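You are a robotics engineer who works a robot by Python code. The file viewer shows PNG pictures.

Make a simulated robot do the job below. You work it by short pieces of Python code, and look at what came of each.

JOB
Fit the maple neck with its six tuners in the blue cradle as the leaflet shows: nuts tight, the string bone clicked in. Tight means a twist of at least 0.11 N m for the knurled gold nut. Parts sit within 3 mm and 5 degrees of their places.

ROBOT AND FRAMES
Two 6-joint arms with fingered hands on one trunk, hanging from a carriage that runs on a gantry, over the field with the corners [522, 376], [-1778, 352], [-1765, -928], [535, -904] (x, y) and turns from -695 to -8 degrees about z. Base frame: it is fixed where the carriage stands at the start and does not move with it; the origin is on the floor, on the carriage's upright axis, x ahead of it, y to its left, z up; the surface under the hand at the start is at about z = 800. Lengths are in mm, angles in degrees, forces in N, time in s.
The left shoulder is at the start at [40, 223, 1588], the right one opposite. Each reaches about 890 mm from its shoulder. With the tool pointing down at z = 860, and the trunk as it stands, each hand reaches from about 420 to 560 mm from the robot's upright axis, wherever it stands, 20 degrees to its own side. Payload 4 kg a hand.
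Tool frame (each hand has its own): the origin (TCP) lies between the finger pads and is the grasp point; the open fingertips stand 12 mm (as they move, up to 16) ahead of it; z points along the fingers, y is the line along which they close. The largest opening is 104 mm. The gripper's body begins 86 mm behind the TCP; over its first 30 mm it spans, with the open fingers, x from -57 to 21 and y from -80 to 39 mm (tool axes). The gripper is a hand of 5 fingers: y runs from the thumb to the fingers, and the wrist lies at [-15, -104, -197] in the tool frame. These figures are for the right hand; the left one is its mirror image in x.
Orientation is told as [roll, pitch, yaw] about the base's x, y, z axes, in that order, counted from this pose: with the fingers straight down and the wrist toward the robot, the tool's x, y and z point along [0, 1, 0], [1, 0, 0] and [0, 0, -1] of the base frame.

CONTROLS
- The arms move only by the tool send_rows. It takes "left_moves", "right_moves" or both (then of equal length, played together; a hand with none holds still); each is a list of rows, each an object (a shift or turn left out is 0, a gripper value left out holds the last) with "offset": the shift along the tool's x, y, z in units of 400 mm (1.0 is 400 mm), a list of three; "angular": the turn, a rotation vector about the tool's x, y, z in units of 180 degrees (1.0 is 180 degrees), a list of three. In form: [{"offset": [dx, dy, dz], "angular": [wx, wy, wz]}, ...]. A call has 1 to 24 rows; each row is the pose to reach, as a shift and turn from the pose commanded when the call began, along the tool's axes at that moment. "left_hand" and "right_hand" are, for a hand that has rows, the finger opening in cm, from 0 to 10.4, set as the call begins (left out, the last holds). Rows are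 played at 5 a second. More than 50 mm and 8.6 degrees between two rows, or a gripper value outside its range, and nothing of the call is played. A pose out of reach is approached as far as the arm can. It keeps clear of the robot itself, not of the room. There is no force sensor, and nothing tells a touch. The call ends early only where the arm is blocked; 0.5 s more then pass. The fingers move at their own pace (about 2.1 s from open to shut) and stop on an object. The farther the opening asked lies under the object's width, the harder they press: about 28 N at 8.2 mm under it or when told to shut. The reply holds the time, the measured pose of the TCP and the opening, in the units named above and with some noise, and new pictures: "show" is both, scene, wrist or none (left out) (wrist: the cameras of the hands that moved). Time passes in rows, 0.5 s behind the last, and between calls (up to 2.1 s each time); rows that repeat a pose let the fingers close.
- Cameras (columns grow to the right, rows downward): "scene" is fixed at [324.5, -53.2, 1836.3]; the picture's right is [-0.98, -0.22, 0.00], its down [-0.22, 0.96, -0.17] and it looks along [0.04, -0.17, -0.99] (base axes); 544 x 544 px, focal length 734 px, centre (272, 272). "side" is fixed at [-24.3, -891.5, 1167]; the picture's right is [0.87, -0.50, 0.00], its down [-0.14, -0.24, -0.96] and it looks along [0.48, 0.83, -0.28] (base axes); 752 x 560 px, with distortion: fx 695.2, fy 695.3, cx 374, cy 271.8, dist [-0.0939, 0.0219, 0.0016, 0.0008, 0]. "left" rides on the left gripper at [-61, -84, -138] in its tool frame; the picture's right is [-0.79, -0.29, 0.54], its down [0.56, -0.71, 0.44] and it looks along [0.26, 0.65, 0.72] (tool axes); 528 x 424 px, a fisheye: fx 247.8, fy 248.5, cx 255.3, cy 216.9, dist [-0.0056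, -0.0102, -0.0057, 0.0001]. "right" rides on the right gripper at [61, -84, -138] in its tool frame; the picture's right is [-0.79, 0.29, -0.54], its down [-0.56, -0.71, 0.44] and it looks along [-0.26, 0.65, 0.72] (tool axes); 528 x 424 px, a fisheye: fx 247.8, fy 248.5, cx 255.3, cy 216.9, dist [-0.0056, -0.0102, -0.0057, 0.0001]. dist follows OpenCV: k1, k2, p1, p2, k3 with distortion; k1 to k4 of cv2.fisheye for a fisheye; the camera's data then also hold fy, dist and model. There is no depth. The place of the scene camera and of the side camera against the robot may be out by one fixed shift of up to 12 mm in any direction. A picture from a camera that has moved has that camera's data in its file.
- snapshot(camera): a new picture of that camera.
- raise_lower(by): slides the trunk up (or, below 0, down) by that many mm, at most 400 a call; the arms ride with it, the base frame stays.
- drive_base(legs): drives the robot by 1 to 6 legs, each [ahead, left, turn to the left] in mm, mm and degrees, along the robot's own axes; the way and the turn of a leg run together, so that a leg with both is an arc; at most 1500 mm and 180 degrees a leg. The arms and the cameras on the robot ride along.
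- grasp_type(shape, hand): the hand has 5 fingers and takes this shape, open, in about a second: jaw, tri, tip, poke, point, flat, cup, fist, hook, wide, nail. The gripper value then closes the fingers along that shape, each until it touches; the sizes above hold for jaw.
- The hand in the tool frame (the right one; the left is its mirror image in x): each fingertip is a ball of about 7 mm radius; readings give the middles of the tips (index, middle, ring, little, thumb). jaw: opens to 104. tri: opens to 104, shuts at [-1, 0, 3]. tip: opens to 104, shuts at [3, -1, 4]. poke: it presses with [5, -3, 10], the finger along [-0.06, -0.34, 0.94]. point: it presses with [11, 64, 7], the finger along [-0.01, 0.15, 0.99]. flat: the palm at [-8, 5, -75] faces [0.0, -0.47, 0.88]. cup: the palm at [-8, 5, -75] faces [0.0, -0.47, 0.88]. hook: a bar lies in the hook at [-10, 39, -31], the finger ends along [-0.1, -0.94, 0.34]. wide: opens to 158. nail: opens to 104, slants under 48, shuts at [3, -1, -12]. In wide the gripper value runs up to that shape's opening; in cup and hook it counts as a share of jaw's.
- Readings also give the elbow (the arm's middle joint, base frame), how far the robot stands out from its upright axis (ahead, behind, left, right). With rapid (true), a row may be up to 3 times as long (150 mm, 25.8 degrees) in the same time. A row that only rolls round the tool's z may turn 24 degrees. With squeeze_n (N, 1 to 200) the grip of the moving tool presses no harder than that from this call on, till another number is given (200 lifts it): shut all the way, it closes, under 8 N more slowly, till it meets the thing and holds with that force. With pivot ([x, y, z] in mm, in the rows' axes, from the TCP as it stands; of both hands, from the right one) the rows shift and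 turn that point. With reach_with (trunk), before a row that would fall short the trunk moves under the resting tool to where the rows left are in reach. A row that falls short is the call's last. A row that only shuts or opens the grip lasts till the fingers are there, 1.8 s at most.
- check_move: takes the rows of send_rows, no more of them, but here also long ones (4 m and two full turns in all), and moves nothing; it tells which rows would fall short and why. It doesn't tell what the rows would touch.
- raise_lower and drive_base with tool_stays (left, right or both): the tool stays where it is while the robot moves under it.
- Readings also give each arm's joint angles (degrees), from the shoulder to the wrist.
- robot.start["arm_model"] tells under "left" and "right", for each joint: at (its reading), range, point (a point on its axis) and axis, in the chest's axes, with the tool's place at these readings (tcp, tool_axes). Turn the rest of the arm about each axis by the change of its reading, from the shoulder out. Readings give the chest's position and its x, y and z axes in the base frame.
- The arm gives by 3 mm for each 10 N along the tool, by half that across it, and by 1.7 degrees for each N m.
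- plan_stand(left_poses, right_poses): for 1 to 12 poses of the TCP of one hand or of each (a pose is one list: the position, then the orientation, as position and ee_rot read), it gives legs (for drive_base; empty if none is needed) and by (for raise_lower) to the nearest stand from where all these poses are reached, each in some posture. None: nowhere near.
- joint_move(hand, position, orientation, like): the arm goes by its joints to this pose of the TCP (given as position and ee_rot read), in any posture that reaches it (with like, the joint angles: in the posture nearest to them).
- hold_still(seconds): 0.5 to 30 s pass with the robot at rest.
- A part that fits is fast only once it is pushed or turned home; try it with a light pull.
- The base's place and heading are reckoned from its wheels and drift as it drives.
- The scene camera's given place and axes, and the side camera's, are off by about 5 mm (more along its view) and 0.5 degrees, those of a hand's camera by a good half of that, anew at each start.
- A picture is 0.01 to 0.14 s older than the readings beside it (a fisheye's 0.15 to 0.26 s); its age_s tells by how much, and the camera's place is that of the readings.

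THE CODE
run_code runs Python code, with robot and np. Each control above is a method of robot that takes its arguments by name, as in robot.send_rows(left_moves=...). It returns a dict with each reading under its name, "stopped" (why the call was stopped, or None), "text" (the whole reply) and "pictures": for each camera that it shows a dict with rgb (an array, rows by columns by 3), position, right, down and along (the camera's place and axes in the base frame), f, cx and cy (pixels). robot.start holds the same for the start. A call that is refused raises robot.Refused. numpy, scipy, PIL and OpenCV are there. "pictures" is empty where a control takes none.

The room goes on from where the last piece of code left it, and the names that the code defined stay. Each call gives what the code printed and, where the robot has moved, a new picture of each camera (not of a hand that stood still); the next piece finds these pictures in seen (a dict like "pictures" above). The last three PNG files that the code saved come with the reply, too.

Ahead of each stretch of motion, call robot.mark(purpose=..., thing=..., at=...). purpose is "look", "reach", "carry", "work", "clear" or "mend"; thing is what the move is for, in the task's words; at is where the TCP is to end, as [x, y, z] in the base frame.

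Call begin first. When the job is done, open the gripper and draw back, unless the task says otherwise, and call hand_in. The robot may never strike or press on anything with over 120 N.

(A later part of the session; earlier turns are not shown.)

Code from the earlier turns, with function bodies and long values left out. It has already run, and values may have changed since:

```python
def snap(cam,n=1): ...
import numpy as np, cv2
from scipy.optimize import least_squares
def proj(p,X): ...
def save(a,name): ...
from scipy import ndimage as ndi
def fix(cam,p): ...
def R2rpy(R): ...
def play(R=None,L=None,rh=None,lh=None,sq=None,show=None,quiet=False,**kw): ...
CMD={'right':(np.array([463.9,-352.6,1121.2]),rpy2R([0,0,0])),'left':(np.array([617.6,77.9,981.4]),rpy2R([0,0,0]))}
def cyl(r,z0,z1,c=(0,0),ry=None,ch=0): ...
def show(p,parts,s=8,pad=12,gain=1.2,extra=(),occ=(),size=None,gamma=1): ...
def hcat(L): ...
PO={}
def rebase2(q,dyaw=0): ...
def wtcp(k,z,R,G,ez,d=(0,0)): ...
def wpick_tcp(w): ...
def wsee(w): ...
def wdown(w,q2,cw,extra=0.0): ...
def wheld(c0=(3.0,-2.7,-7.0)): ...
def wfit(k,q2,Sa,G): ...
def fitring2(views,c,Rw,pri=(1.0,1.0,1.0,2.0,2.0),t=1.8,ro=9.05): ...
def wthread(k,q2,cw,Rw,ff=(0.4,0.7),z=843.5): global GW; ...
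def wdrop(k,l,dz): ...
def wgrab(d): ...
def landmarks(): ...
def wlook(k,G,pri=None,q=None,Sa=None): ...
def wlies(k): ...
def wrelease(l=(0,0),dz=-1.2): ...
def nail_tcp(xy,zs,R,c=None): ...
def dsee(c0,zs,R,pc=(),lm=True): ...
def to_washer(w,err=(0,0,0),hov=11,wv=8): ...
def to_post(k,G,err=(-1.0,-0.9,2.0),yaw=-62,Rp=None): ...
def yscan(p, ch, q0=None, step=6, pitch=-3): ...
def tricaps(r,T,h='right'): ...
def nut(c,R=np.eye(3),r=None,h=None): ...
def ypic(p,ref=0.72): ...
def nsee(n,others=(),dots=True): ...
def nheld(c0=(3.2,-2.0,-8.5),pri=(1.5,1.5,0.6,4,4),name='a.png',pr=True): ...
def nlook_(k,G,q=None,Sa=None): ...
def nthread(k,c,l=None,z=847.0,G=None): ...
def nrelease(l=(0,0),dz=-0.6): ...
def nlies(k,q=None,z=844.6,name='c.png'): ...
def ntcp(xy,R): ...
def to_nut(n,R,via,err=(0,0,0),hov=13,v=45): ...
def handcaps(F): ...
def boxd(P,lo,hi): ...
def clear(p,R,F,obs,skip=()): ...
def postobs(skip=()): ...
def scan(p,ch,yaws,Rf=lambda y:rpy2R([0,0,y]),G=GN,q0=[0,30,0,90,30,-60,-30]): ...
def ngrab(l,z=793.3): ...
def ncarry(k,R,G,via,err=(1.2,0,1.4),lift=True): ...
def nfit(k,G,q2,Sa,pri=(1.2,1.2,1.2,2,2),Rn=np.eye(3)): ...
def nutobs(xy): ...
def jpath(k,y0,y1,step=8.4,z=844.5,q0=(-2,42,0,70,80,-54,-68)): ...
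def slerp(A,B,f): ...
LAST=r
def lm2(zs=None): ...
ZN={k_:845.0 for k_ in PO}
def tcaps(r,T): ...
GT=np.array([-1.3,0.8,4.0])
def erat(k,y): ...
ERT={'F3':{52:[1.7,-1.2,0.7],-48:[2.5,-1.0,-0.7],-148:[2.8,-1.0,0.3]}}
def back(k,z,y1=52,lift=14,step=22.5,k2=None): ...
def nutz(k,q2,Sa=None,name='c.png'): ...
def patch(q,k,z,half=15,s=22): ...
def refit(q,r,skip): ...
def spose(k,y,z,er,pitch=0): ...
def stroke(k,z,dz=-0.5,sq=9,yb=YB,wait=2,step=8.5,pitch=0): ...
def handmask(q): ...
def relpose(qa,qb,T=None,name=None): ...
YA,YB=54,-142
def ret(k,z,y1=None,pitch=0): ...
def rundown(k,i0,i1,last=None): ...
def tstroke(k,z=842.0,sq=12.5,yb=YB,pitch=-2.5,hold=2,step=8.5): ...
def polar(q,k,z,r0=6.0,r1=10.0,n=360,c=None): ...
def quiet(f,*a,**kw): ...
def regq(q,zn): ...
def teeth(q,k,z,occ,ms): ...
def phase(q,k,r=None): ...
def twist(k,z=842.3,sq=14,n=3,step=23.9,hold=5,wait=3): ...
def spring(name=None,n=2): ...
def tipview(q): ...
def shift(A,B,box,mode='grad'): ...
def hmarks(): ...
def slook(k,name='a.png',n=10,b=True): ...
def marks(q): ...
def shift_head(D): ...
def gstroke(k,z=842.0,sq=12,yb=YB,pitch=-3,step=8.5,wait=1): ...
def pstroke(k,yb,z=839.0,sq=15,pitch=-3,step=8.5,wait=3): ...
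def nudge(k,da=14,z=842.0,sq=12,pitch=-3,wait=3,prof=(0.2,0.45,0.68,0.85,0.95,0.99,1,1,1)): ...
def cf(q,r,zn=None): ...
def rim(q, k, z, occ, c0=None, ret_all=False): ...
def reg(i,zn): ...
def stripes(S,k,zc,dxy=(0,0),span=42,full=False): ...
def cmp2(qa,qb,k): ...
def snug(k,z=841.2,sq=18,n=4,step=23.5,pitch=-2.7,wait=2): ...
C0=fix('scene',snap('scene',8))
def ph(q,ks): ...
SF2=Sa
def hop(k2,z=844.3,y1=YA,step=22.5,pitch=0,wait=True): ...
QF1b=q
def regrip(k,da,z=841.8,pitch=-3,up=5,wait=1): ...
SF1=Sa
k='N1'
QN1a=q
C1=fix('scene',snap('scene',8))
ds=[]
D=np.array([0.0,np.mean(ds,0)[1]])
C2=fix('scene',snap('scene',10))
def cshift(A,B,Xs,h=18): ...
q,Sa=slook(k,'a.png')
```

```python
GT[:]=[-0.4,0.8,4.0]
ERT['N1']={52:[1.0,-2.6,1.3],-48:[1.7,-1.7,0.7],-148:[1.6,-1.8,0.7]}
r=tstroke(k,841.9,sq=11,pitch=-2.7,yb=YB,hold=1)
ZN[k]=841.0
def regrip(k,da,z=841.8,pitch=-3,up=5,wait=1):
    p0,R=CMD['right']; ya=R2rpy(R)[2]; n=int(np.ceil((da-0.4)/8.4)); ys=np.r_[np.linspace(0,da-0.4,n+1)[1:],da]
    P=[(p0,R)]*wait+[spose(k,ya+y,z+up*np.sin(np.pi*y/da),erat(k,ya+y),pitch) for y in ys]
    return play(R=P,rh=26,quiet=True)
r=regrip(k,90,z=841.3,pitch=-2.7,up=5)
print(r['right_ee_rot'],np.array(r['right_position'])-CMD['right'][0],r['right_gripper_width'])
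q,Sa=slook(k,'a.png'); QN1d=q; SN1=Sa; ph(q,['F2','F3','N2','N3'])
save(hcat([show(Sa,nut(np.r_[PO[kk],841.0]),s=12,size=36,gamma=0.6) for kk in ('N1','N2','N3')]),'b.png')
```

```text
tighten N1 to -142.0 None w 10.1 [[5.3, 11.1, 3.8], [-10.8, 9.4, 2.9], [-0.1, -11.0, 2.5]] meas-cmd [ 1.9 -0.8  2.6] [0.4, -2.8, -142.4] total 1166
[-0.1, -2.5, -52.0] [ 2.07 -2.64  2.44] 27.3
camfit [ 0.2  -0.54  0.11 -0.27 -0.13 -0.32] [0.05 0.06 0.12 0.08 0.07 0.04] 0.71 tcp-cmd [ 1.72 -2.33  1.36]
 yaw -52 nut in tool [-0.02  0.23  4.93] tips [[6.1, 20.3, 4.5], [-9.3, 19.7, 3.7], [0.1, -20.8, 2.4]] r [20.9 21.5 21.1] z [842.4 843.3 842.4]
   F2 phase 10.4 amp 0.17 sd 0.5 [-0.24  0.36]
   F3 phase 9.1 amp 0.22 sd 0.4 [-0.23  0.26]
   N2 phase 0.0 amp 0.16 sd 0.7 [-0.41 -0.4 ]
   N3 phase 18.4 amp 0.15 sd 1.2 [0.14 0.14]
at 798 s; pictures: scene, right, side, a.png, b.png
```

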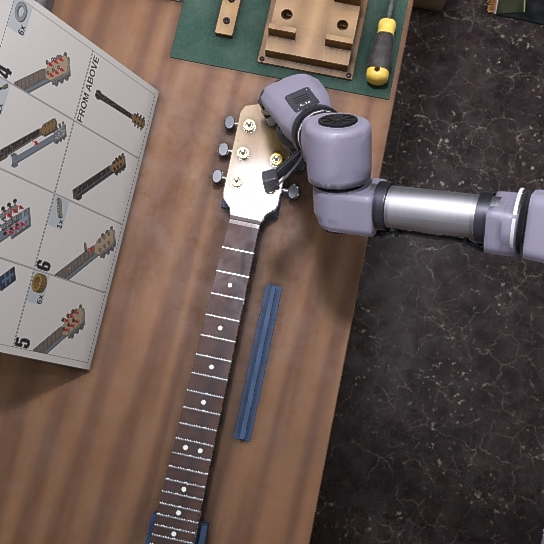

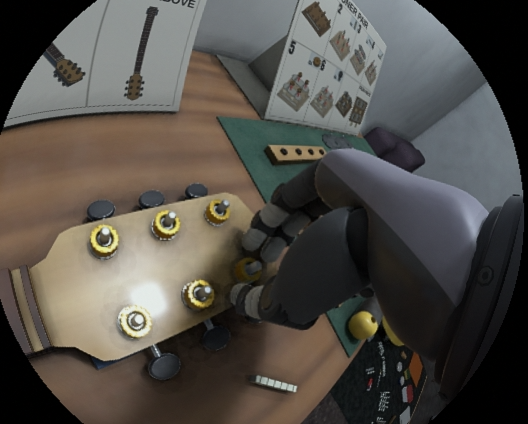

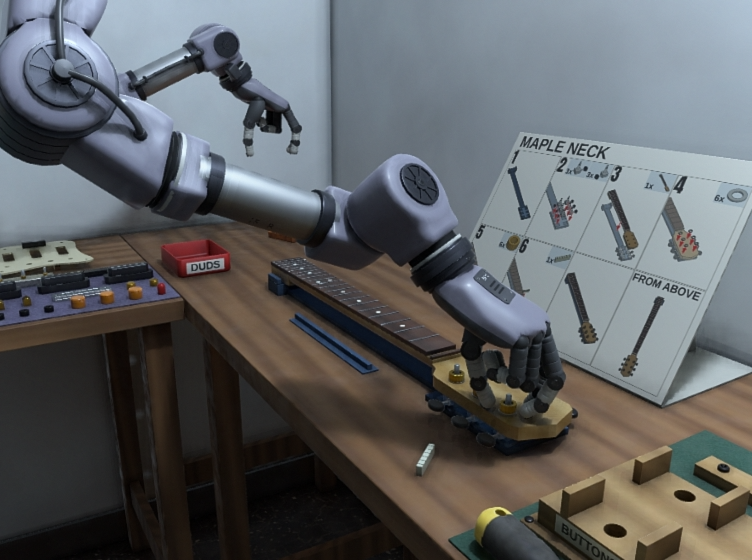

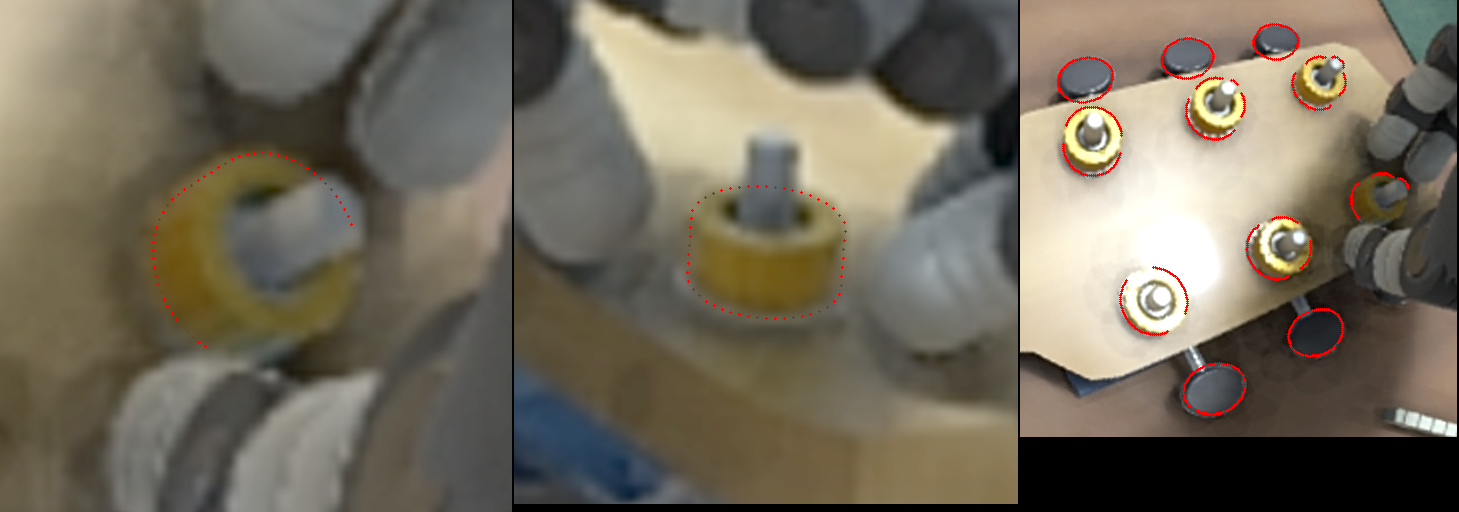

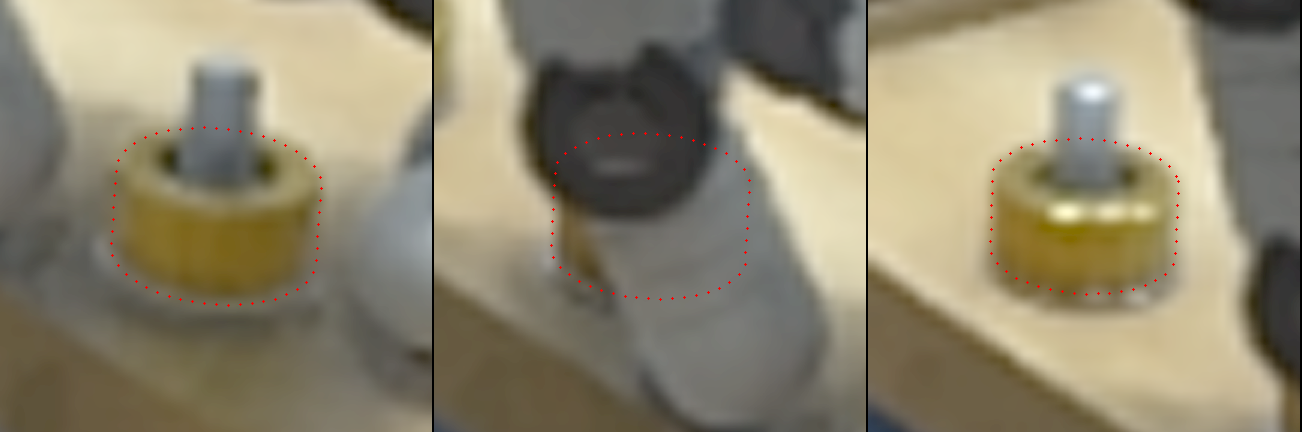

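```python
def vprof(S,c,zs,rad,half):
    C=np.array(S['position']); a0=np.arctan2(C[1]-c[1],C[0]-c[0]); out=[]
    for a in np.radians(np.linspace(-half,half,9)):
        P=np.c_[np.full(len(zs),c[0]+rad*np.cos(a0+a)),np.full(len(zs),c[1]+rad*np.sin(a0+a)),zs]; uv=proj(S,P)
        out.append(np.stack([ndi.map_coordinates(S['rgb'][...,i].astype(float),[uv[:,1],uv[:,0]],order=3) for i in range(3)],-1))
    return np.mean(out,0)
def heights(S,kk,pl=None):
    zs=np.arange(830,860,0.05); c=PO[kk]
    a=vprof(S,c,zs,8.35,35); y=(a[:,0]+a[:,1]-2*a[:,2]); l=a.sum(1); ch=y/l
    b=vprof(S,c,zs,1.2,90); yb=(b[:,0]+b[:,1]-2*b[:,2])/b.sum(1)
    def cross(v,z0,z1):
        m=(zs>=z0)&(zs<=z1); g=np.abs(np.gradient(v))[m]; g=np.clip(g-0.5*g.max(),0,None); return (g*zs[m]).sum()/g.sum()
    zb=cross(a[:,2],835.0,839.5); zb2=cross(ch,835,839.5); zt=cross(a[:,2],842.5,846); zp=cross(b[:,0],852,857.5)
    if pl is not None: pl.append((kk,zs,a,b))
    return np.round([zb,zb2,zt,zp],2)
pl=[]
for nm,S,kk in (('N1 now',SN1,'N1'),('N3 now',SN1,'N3'),('F1 1166',SF1,'F1'),('N2',SF1,'N2'),('N3',SF1,'N3'),('F2',SF2,'F2'),('N2',SF2,'N2')):
    print(nm,heights(S,kk,pl))
W=1400;H=900;im=np.full((H,W,3),255,np.uint8)
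cols=[(255,0,0),(0,160,0),(0,0,255),(200,0,200),(0,200,200),(120,120,0),(0,0,0)]
for (kk,zs,a,b),col in zip(pl,cols):
    ch=(a[:,0]+a[:,1]-2*a[:,2])/a.sum(1); chb=(b[:,0]+b[:,1]-2*b[:,2])/b.sum(1)
    cv2.polylines(im,[np.c_[(zs-830)*46,440-ch*430].astype(np.int32)],False,col,1); cv2.polylines(im,[np.c_[(zs-830)*46,800-chb*400].astype(np.int32)],False,col,1)
for z in range(830,860): cv2.line(im,((z-830)*46,0),((z-830)*46,H),(220,220,220) if z%5 else (150,150,150),1)
save(im,'a.png'); ph(QN1d,['F1'])
```

```text
N1 now [837.67 838.07 845.63 854.61]
N3 now [835.26 837.62 844.46 852.85]
F1 1166 [837.71 837.87 845.35 854.38]
N2 [837.45 837.43 844.85 854.5 ]
N3 [836.11 836.91 844.65 854.04]
F2 [837.4  837.8  845.23 853.6 ]
N2 [835.56 837.85 844.91 854.23]
   F1 phase 0.2 amp 0.16 sd 0.7 [0.16 0.75]
at 798 s; pictures: a.png
```

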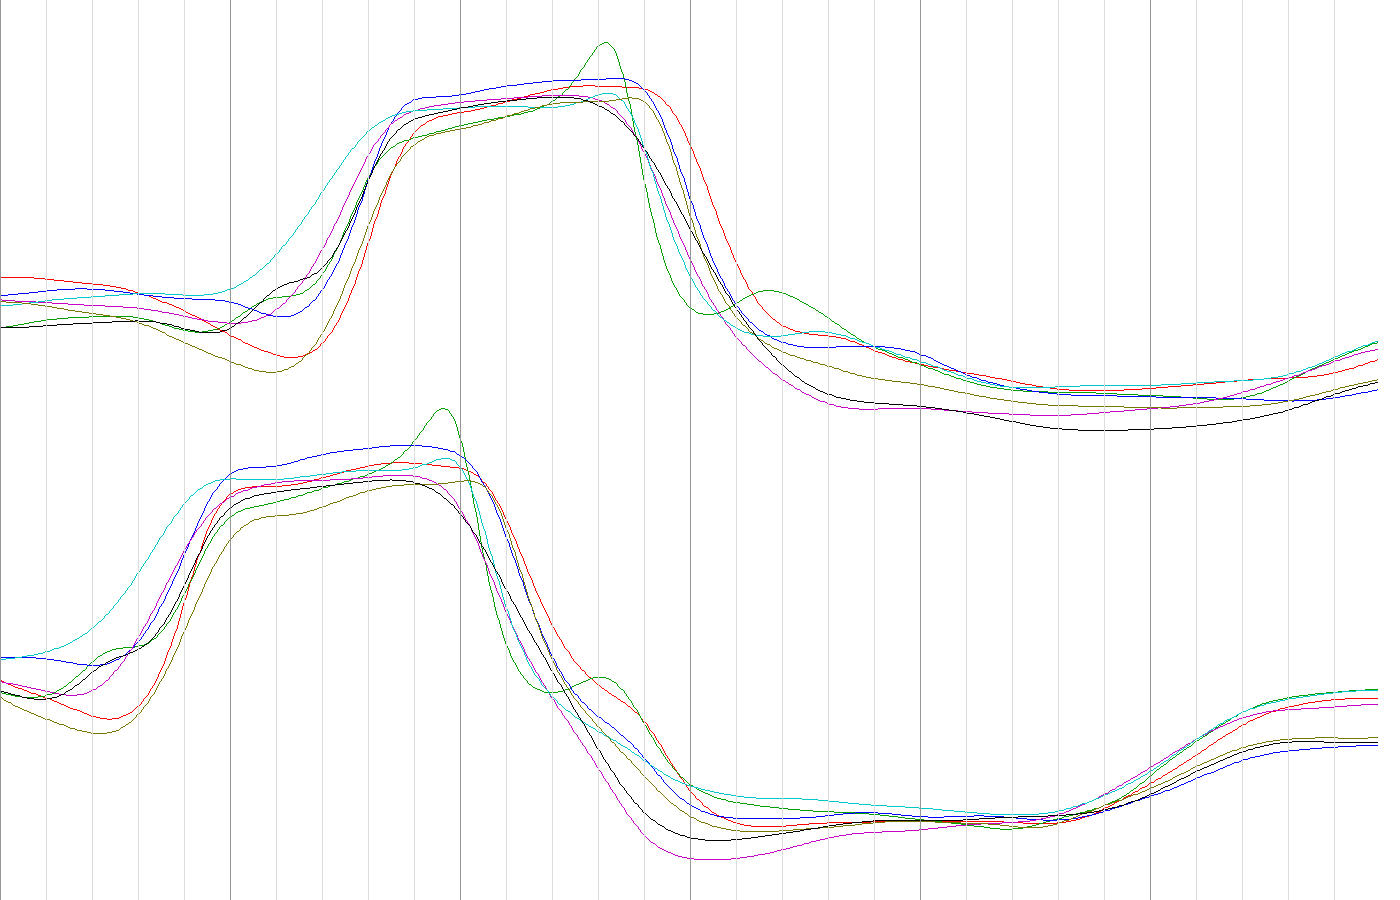

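```python
GT[:]=[-0.2,0.8,4.0]
ERT['N1']={52:[1.0,-2.6,1.3],-48:[1.7,-2.0,1.0],-148:[1.6,-1.6,1.0]}
r=snug(k,z=841.3,sq=14,n=6,step=15)
q,Sa=slook(k,'a.png'); QN1e=q
```

```text
snug N1 to -143.0 None w 2.0 [[5.9, 6.1, 4.2], [-9.8, 9.1, 4.2], [-3.0, -10.1, 3.3]] meas-cmd [ 1.7 -2.4  3.1] [0.6, -2.9, -143.4] 799.8
camfit [ 0.5  -1.6   0.4   0.01  0.18  0.41] [0.08 0.07 0.21 0.11 0.11 0.06] 0.62 tcp-cmd [ 2.37 -3.31  1.67]
 yaw -143 nut in tool [-2.04  0.33  4.94] tips [[5.9, 6.1, 4.2], [-9.8, 9.1, 4.2], [-3.0, -10.1, 3.3]] r [ 9.8 11.7 10.5] z [842.1 842.2 842.1]
at 800 s; pictures: scene, right, side, a.png
```

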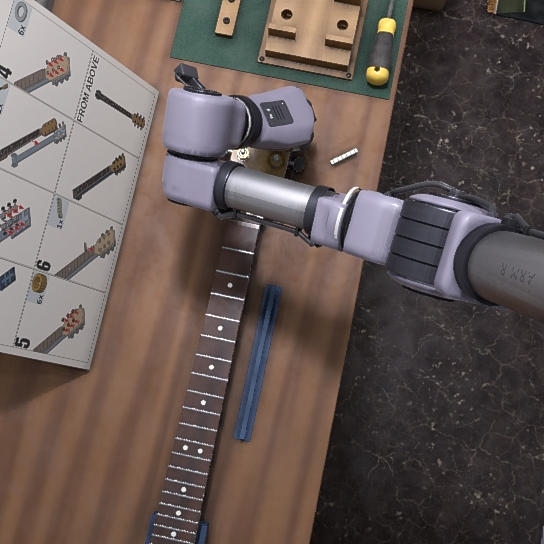

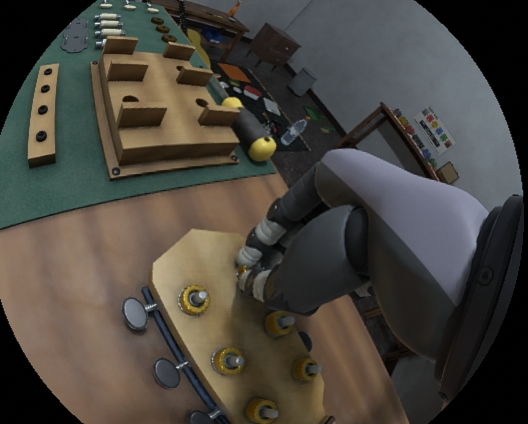

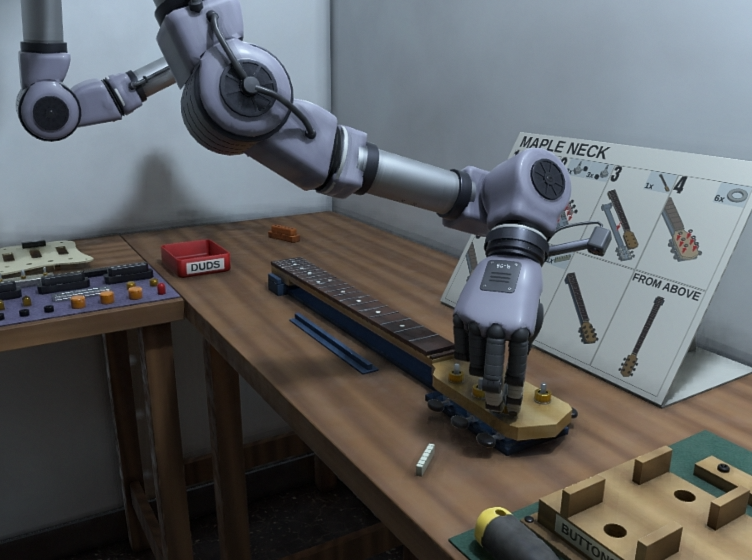

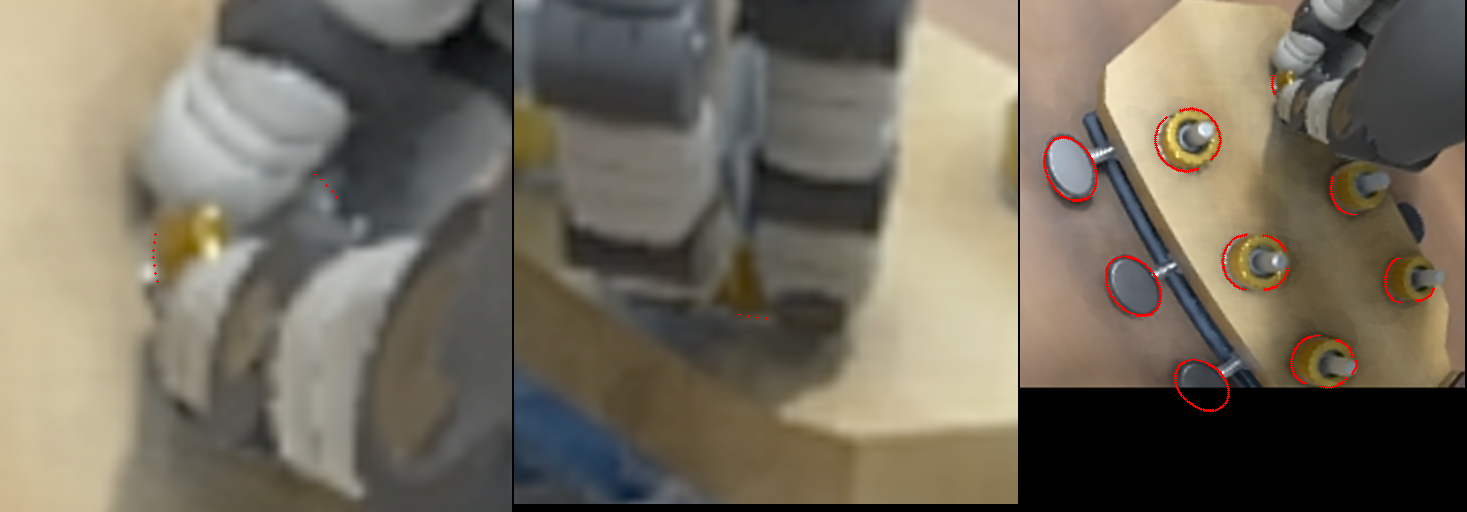

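```python
def openq(k):
    p0,R=CMD['right']; r=play(R=[(p0,R)]*2,rh=26,quiet=True); q,Sa=slook(k,'a.png'); return q
QA=openq(k); ph(QA,['N1','F1','F2','N2'])
r=regrip(k,70,z=841.3,pitch=-2.7,up=4,wait=0)
r=snug(k,z=841.3,sq=15,n=4,step=17.25)
QB=openq(k); ph(QB,['N1','F1','F2','N2']); cmp2(QA,QB,k)
```

```text
camfit [ 0.58 -1.09  0.26 -0.11  0.03 -0.23] [0.09 0.07 0.22 0.11 0.12 0.06] 0.63 tcp-cmd [ 2.14 -2.98  2.12]
 yaw -143 nut in tool [-1.65  0.35  5.39] tips [[6.7, 19.9, 4.3], [-10.1, 19.9, 3.3], [-0.7, -21.1, 2.4]] r [21.2 21.2 21.6] z [843.1 843.9 843. ]
   N1 phase 2.0 amp 0.07 sd 2.4 [-0.14 -0.79]
   F1 phase 0.3 amp 0.14 sd 0.9 [0.68 0.06]
   F2 phase 10.3 amp 0.15 sd 0.6 [-0.03 -0.54]
   N2 phase nan amp nan sd nan [0. 0.]
snug N1 to -143.0 None w 0.0 [[5.6, 9.9, 4.0], [-9.4, 11.0, 6.5], [-1.3, -1.2, 2.5]] meas-cmd [ 5.4 -0.2  7.4] [0.1, -2.4, -143.1] 807.0
camfit [ 0.47 -1.53  1.05  0.05  0.12  0.02] [0.09 0.07 0.22 0.12 0.11 0.06] 0.69 tcp-cmd [ 2.57 -3.14  3.02]
 yaw -143 nut in tool [-1.98  0.55  6.32] tips [[7.3, 21.5, 3.7], [-10.0, 20.1, 4.3], [0.0, -21.9, 2.6]] r [22.8 21.  22.7] z [844.6 844.  843.6]
   N1 phase 12.9 amp 0.21 sd 0.8 [-0.29 -0.98]
   F1 phase 19.2 amp 0.15 sd 0.9 [0.46 0.05]
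   F2 phase 11.1 amp 0.10 sd 0.9 [-0.54 -1.07]
   N2 phase nan amp nan sd nan [0. 0.]
teeth [(np.float64(2.0), np.float64(0.07), np.float64(2.4)), (np.float64(12.9), np.float64(0.21), np.float64(0.8))]
corr by shift -10..10 [ 0.37  0.29  0.08 -0.18 -0.38 -0.42 -0.28 -0.    0.29  0.49  0.5 ]
at 809 s; pictures: scene, right, side, a.png, c.png
```

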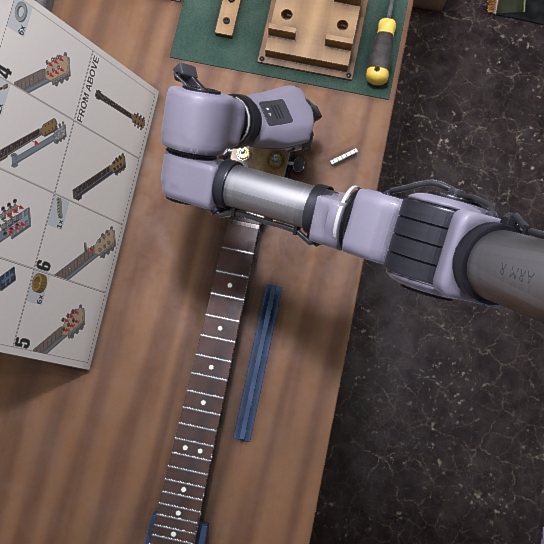

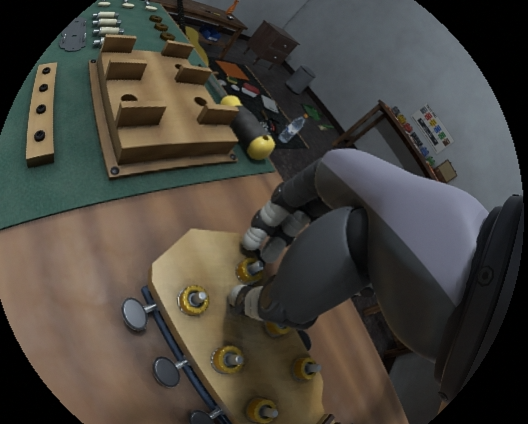

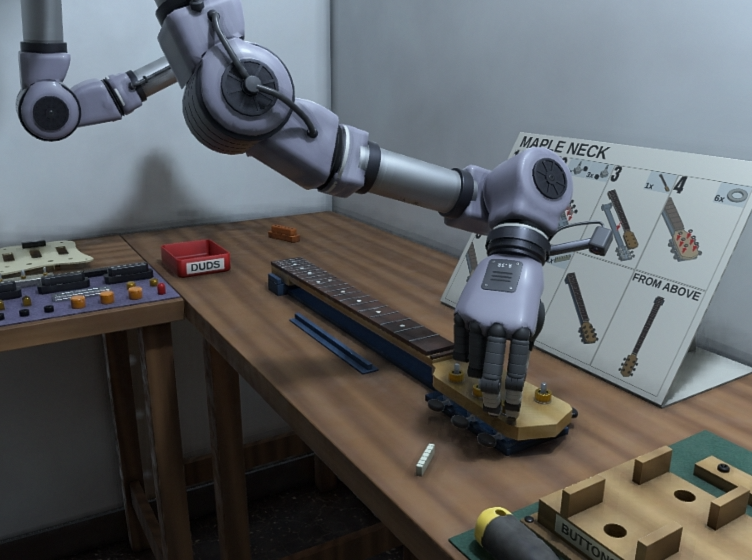

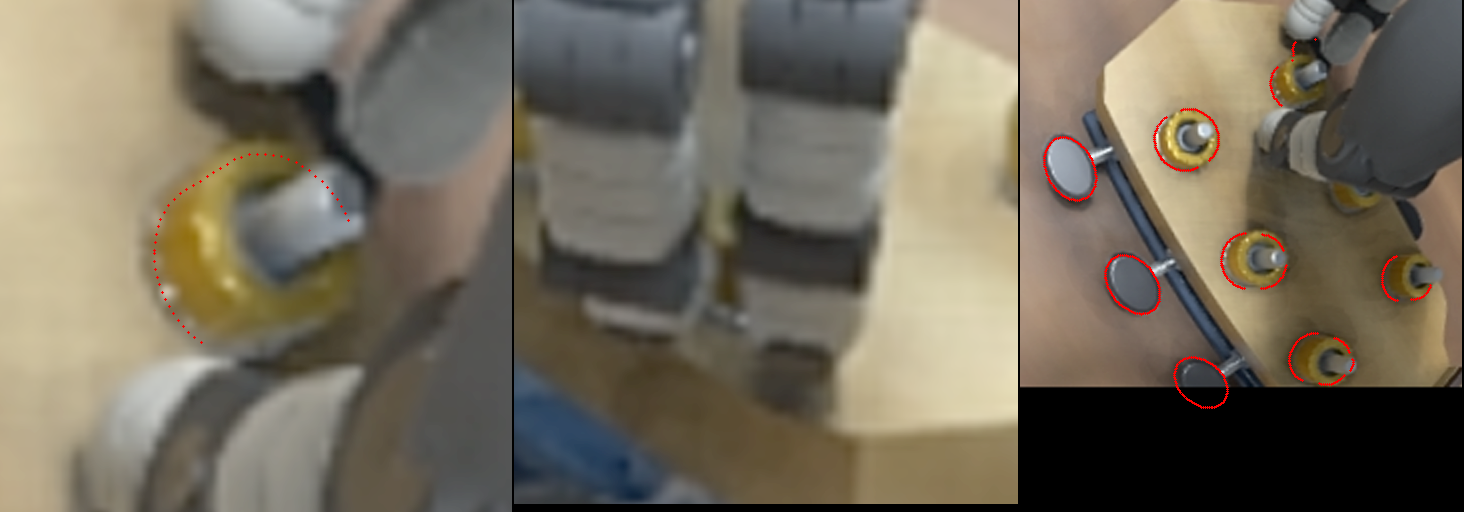

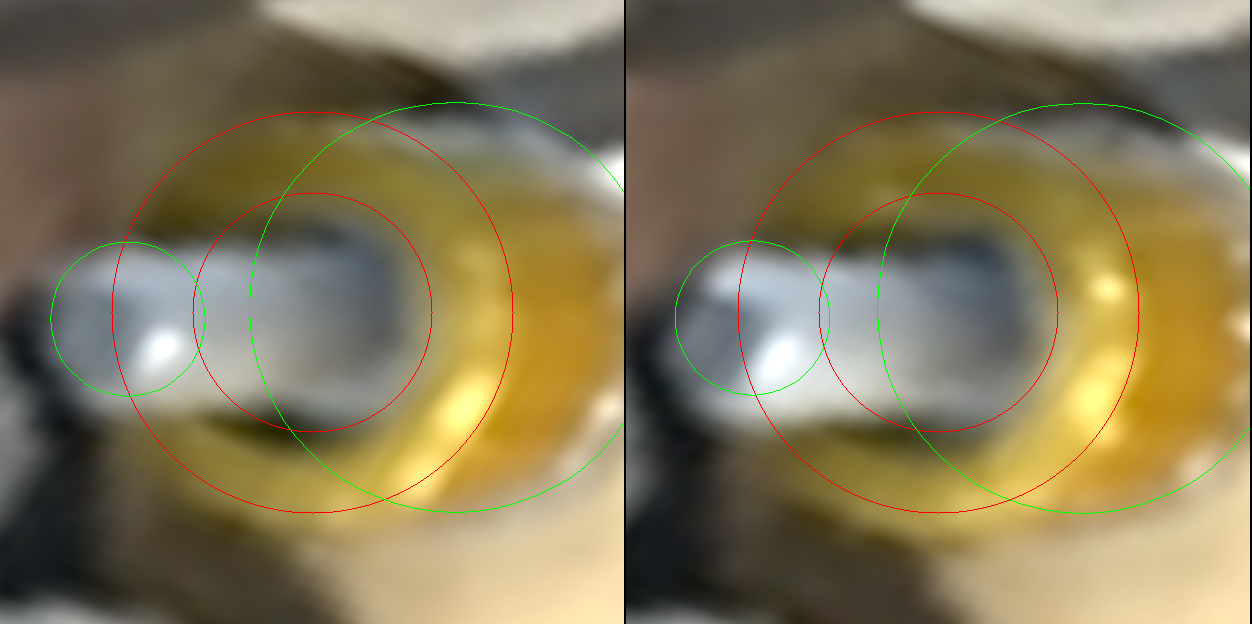

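```python
def plane(q,k,z,half=13,s=8):
    g=(np.arange(2*half*s)+0.5)/s-half; X,Y=np.meshgrid(g,g); P=np.c_[PO[k][0]+X.ravel(),PO[k][1]+Y.ravel(),np.full(X.size,z)]
    uv=proj(q,P).reshape(X.shape+(2,)); A=q['rgb'].astype(float)
    im=np.stack([ndi.map_coordinates(A[...,i],[uv[...,1],uv[...,0]],order=3) for i in range(3)],-1); return im,X,Y
def chro(im): return (im[...,0]+im[...,1]-2*im[...,2])/(im.sum(-1)+20)
def regp(qa,qb,k,z,maskf,f=chro,s=8):
    a,X,Y=plane(qa,k,z,s=s); b,_,_=plane(qb,k,z,s=s); a=f(a); b=f(b); m=maskf(X,Y); yy,xx=np.nonzero(m); bs=ndi.spline_filter(b)
    def e(d):
        w=ndi.map_coordinates(bs,[yy+d[1]*s,xx+d[0]*s],order=3,prefilter=False); B=np.c_[w,np.ones_like(w)]; return B@np.linalg.lstsq(B,a[m],rcond=None)[0]-a[m]
    r=least_squares(e,[0.01,0.01],x_scale=1,diff_step=None); return r.x.round(3),round(1-np.var(r.fun)/np.var(a[m]),3)
def sink(qa,qb,k):
    C=np.array(qa['position']); d=C[:2]-PO[k]; t=np.linalg.norm(d)/(C[2]-845); d=d/np.linalg.norm(d); lum=lambda im:np.log(im.sum(-1)+20)
    al=lambda X,Y:X*d[0]+Y*d[1]; ac=lambda X,Y:-X*d[1]+Y*d[0]
    n=regp(qa,qb,k,845,lambda X,Y:(np.hypot(X,Y)>3)&(np.hypot(X,Y)<6.3)&(al(X,Y)>0.5))
    p=regp(qa,qb,k,853.9,lambda X,Y:(np.hypot(X,Y)<4.2)&(al(X,Y)<1.5),f=lum)
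    w=regp(qa,qb,k,835.5,lambda X,Y:(np.hypot(X,Y)>8.8)&(np.hypot(X,Y)<11.5)&(al(X,Y)>4))
    print('hole',n,'post',p,'washer',w,'tan %.2f'%t,' sink vs post %.2f vs washer %.2f'%(((n[0]-p[0])@d)/t,((n[0]-w[0])@d)/t))
sink(QA,QB,'N1'); sink(QA,QB,'F1'); sink(QA,QB,'F2')
```

```text
hole (array([ 0.03, -0.33]), np.float64(0.983)) post (array([-0.13, -0.34]), np.float64(0.902)) washer (array([0.36, 0.22]), np.float64(0.984)) tan 0.81  sink vs post 0.19 vs washer -0.44
hole (array([-0.11,  0.01]), np.float64(0.994)) post (array([-0.14, -0.08]), np.float64(0.929)) washer (array([-0.45,  0.41]), np.float64(0.818)) tan 0.45  sink vs post 0.08 vs washer 0.69
hole (array([-0.38, -0.59]), np.float64(0.993)) post (array([-0.48, -0.61]), np.float64(0.921)) washer (array([ 0.2 , -0.23]), np.float64(0.879)) tan 0.54  sink vs post 0.15 vs washer -0.55
at 809 s; pictures: none, as the robot has not moved
```

```python
ERT['N1']={52:[1.0,-2.6,1.3],-48:[1.8,-2.3,1.4],-148:[2.0,-2.4,1.8]}
r=regrip(k,91,z=841.1,pitch=-2.7,up=5,wait=0)
print(r['right_ee_rot'],np.array(r['right_position'])-CMD['right'][0],r['right_gripper_width'])
q,Sa=slook(k,'a.png',n=20); QN1f=q; SN1f=Sa; ph(q,['N1','F1','F2','F3','N2','N3'])
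for nm,S in (('1166',SN1),('now',SN1f)): print(nm,heights(S,'N1'),heights(S,'N3'))
sink(QN1d,QN1f,'N1'); sink(QN1d,QN1f,'N2'); sink(QN1d,QN1f,'F1'); sink(QN1d,QN1f,'F2')
save(hcat([show(S,nut(np.r_[PO['N1'],841.0])[:0]+[cyl(3,853.8,853.9,PO['N1'])],s=18,size=36,gamma=0.6) for S in (SN1,SN1f)]),'b.png')
```

```text
[-0.2, -2.9, -51.9] [ 3.64 -1.42  3.56] 28.0
camfit [ 0.34 -1.78 -0.52 -0.07 -0.1  -0.14] [0.05 0.06 0.13 0.08 0.07 0.04] 0.79 tcp-cmd [ 2.79 -2.86  1.92]
 yaw -52 nut in tool [-0.62 -0.29  4.56] tips [[7.3, 21.5, 3.7], [-10.0, 20.1, 4.3], [0.0, -21.4, 3.7]] r [23.1 22.4 21.1] z [843.  842.3 840.8]
   N1 phase 14.9 amp 0.02 sd 7.1 [0.83 0.58]
   F1 phase 0.8 amp 0.10 sd 1.1 [0.23 1.15]
   F2 phase 9.4 amp 0.12 sd 0.6 [-0.45 -0.64]
   F3 phase 8.7 amp 0.21 sd 0.4 [-0.21  0.35]
   N2 phase 0.9 amp 0.16 sd 0.5 [-0.34 -0.17]
   N3 phase 19.4 amp 0.10 sd 1.7 [ 0.01 -0.06]
1166 [837.67 838.07 845.63 854.61] [835.26 837.62 844.46 852.85]
now [837.52 837.68 845.2  855.16] [836.74 837.88 844.51 852.87]
hole (array([-0.37, -0.14]), np.float64(0.985)) post (array([-0.24, -0.25]), np.float64(0.898)) washer (array([ 0.05, -0.17]), np.float64(0.959)) tan 0.82  sink vs post 0.14 vs washer 0.06
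hole (array([0.11, 0.28]), np.float64(0.916)) post (array([0.1 , 0.14]), np.float64(0.945)) washer (array([0.07, 0.52]), np.float64(0.951)) tan 0.49  sink vs post 0.28 vs washer -0.49
hole (array([0.07, 0.24]), np.float64(0.983)) post (array([-0.2 ,  0.62]), np.float64(0.849)) washer (array([1.26, 1.32]), np.float64(0.728)) tan 0.91  sink vs post -0.51 vs washer -0.49
hole (array([-0.16, -0.99]), np.float64(0.959)) post (array([-0.19, -0.9 ]), np.float64(0.909)) washer (array([-1.5 , -0.45]), np.float64(0.559)) tan 0.64  sink vs post -0.15 vs washer -2.01
at 814 s; pictures: scene, right, side, a.png, b.png
```

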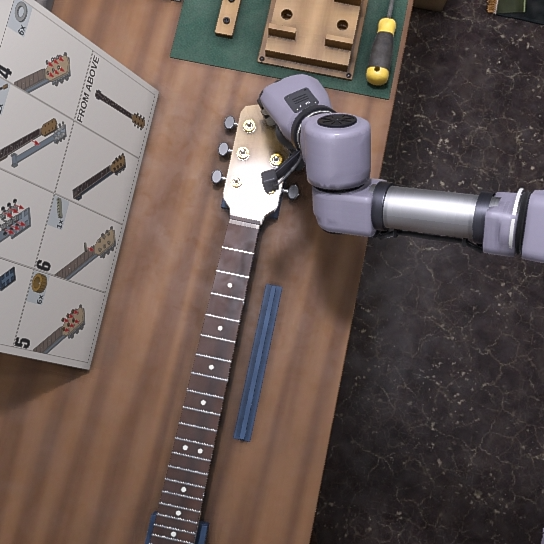

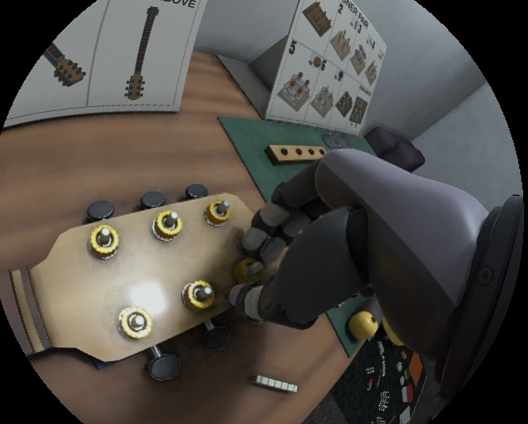

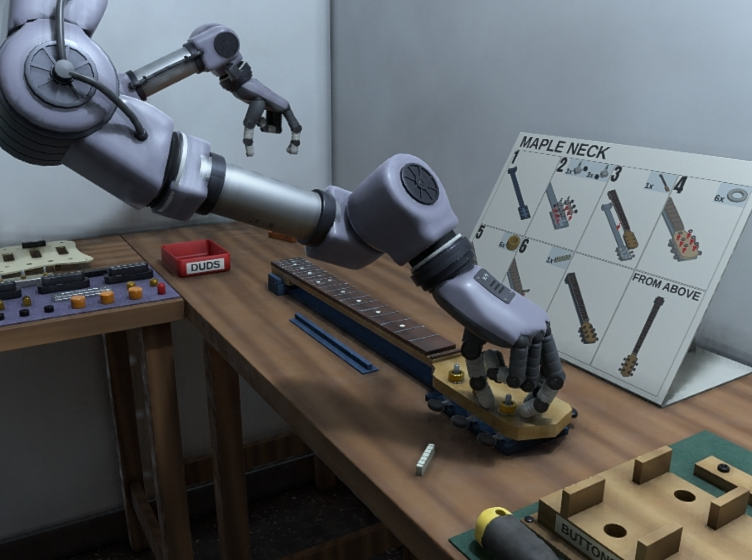

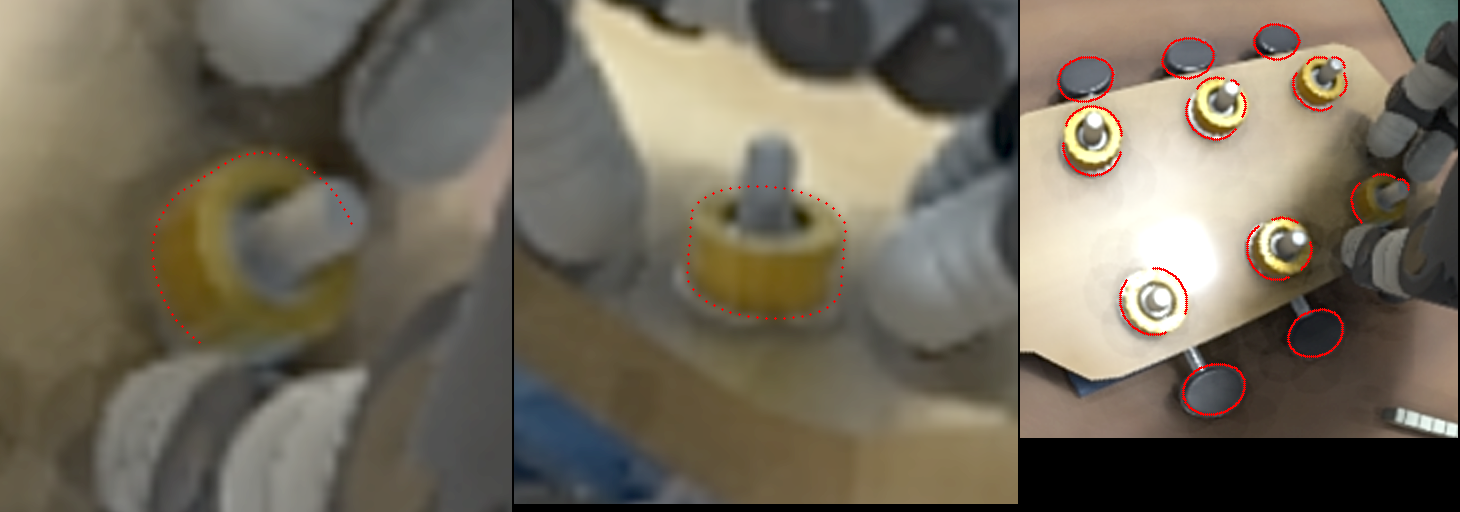

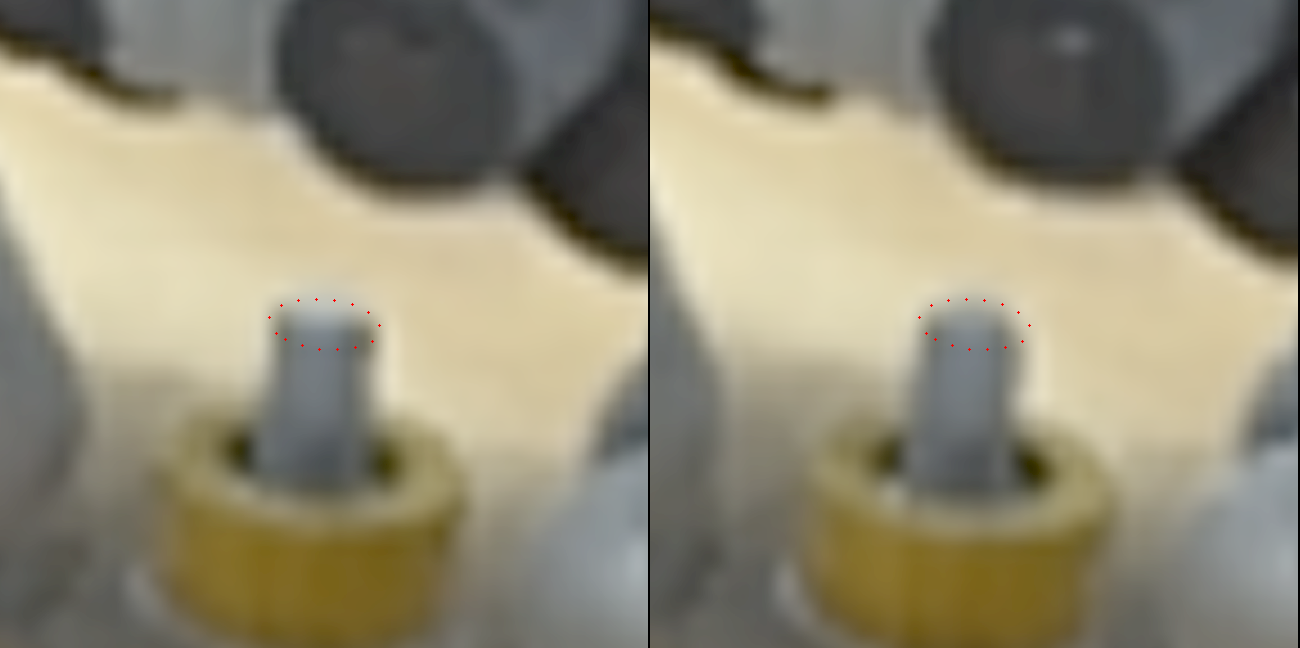

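```python
ERT['N1']={52:[1.0,-2.6,1.3],-48:[2.2,-2.5,1.6],-148:[2.2,-2.8,2.2]}
r=snug(k,z=840.7,sq=15,n=6,step=15)
QC=openq(k); ph(QC,['N1','F1','F2']); cmp2(QB,QC,k)
```

```text
snug N1 to -143.0 None w 2.1 [[6.8, 6.3, 4.1], [-9.8, 11.6, 4.5], [0.6, -5.7, 1.9]] meas-cmd [ 4.4 -3.5  4. ] [0.6, -2.4, -143.5] 818.1
camfit [ 0.69 -2.34  2.44 -0.07 -0.03 -0.08] [0.09 0.08 0.21 0.12 0.12 0.06] 0.71 tcp-cmd [ 3.17 -3.14  4.75]
 yaw -143 nut in tool [-1.07  1.27  6.3 ] tips [[6.8, 19.2, 4.4], [-10.4, 20.7, 3.9], [0.1, -21.4, 3.7]] r [19.5 21.4 22.8] z [843.7 844.3 842.6]
   N1 phase 3.2 amp 0.09 sd 1.7 [-0.91 -0.01]
   F1 phase 2.1 amp 0.14 sd 0.7 [0.72 0.27]
   F2 phase 10.4 amp 0.12 sd 0.8 [-0.48 -0.79]
teeth [(np.float64(12.9), np.float64(0.21), np.float64(0.8)), (np.float64(3.2), np.float64(0.09), np.float64(1.7))]
corr by shift -10..10 [ 0.05  0.11  0.04 -0.17 -0.38 -0.41 -0.24  0.04  0.27  0.37  0.36]
at 821 s; pictures: scene, right, side, a.png, c.png
```

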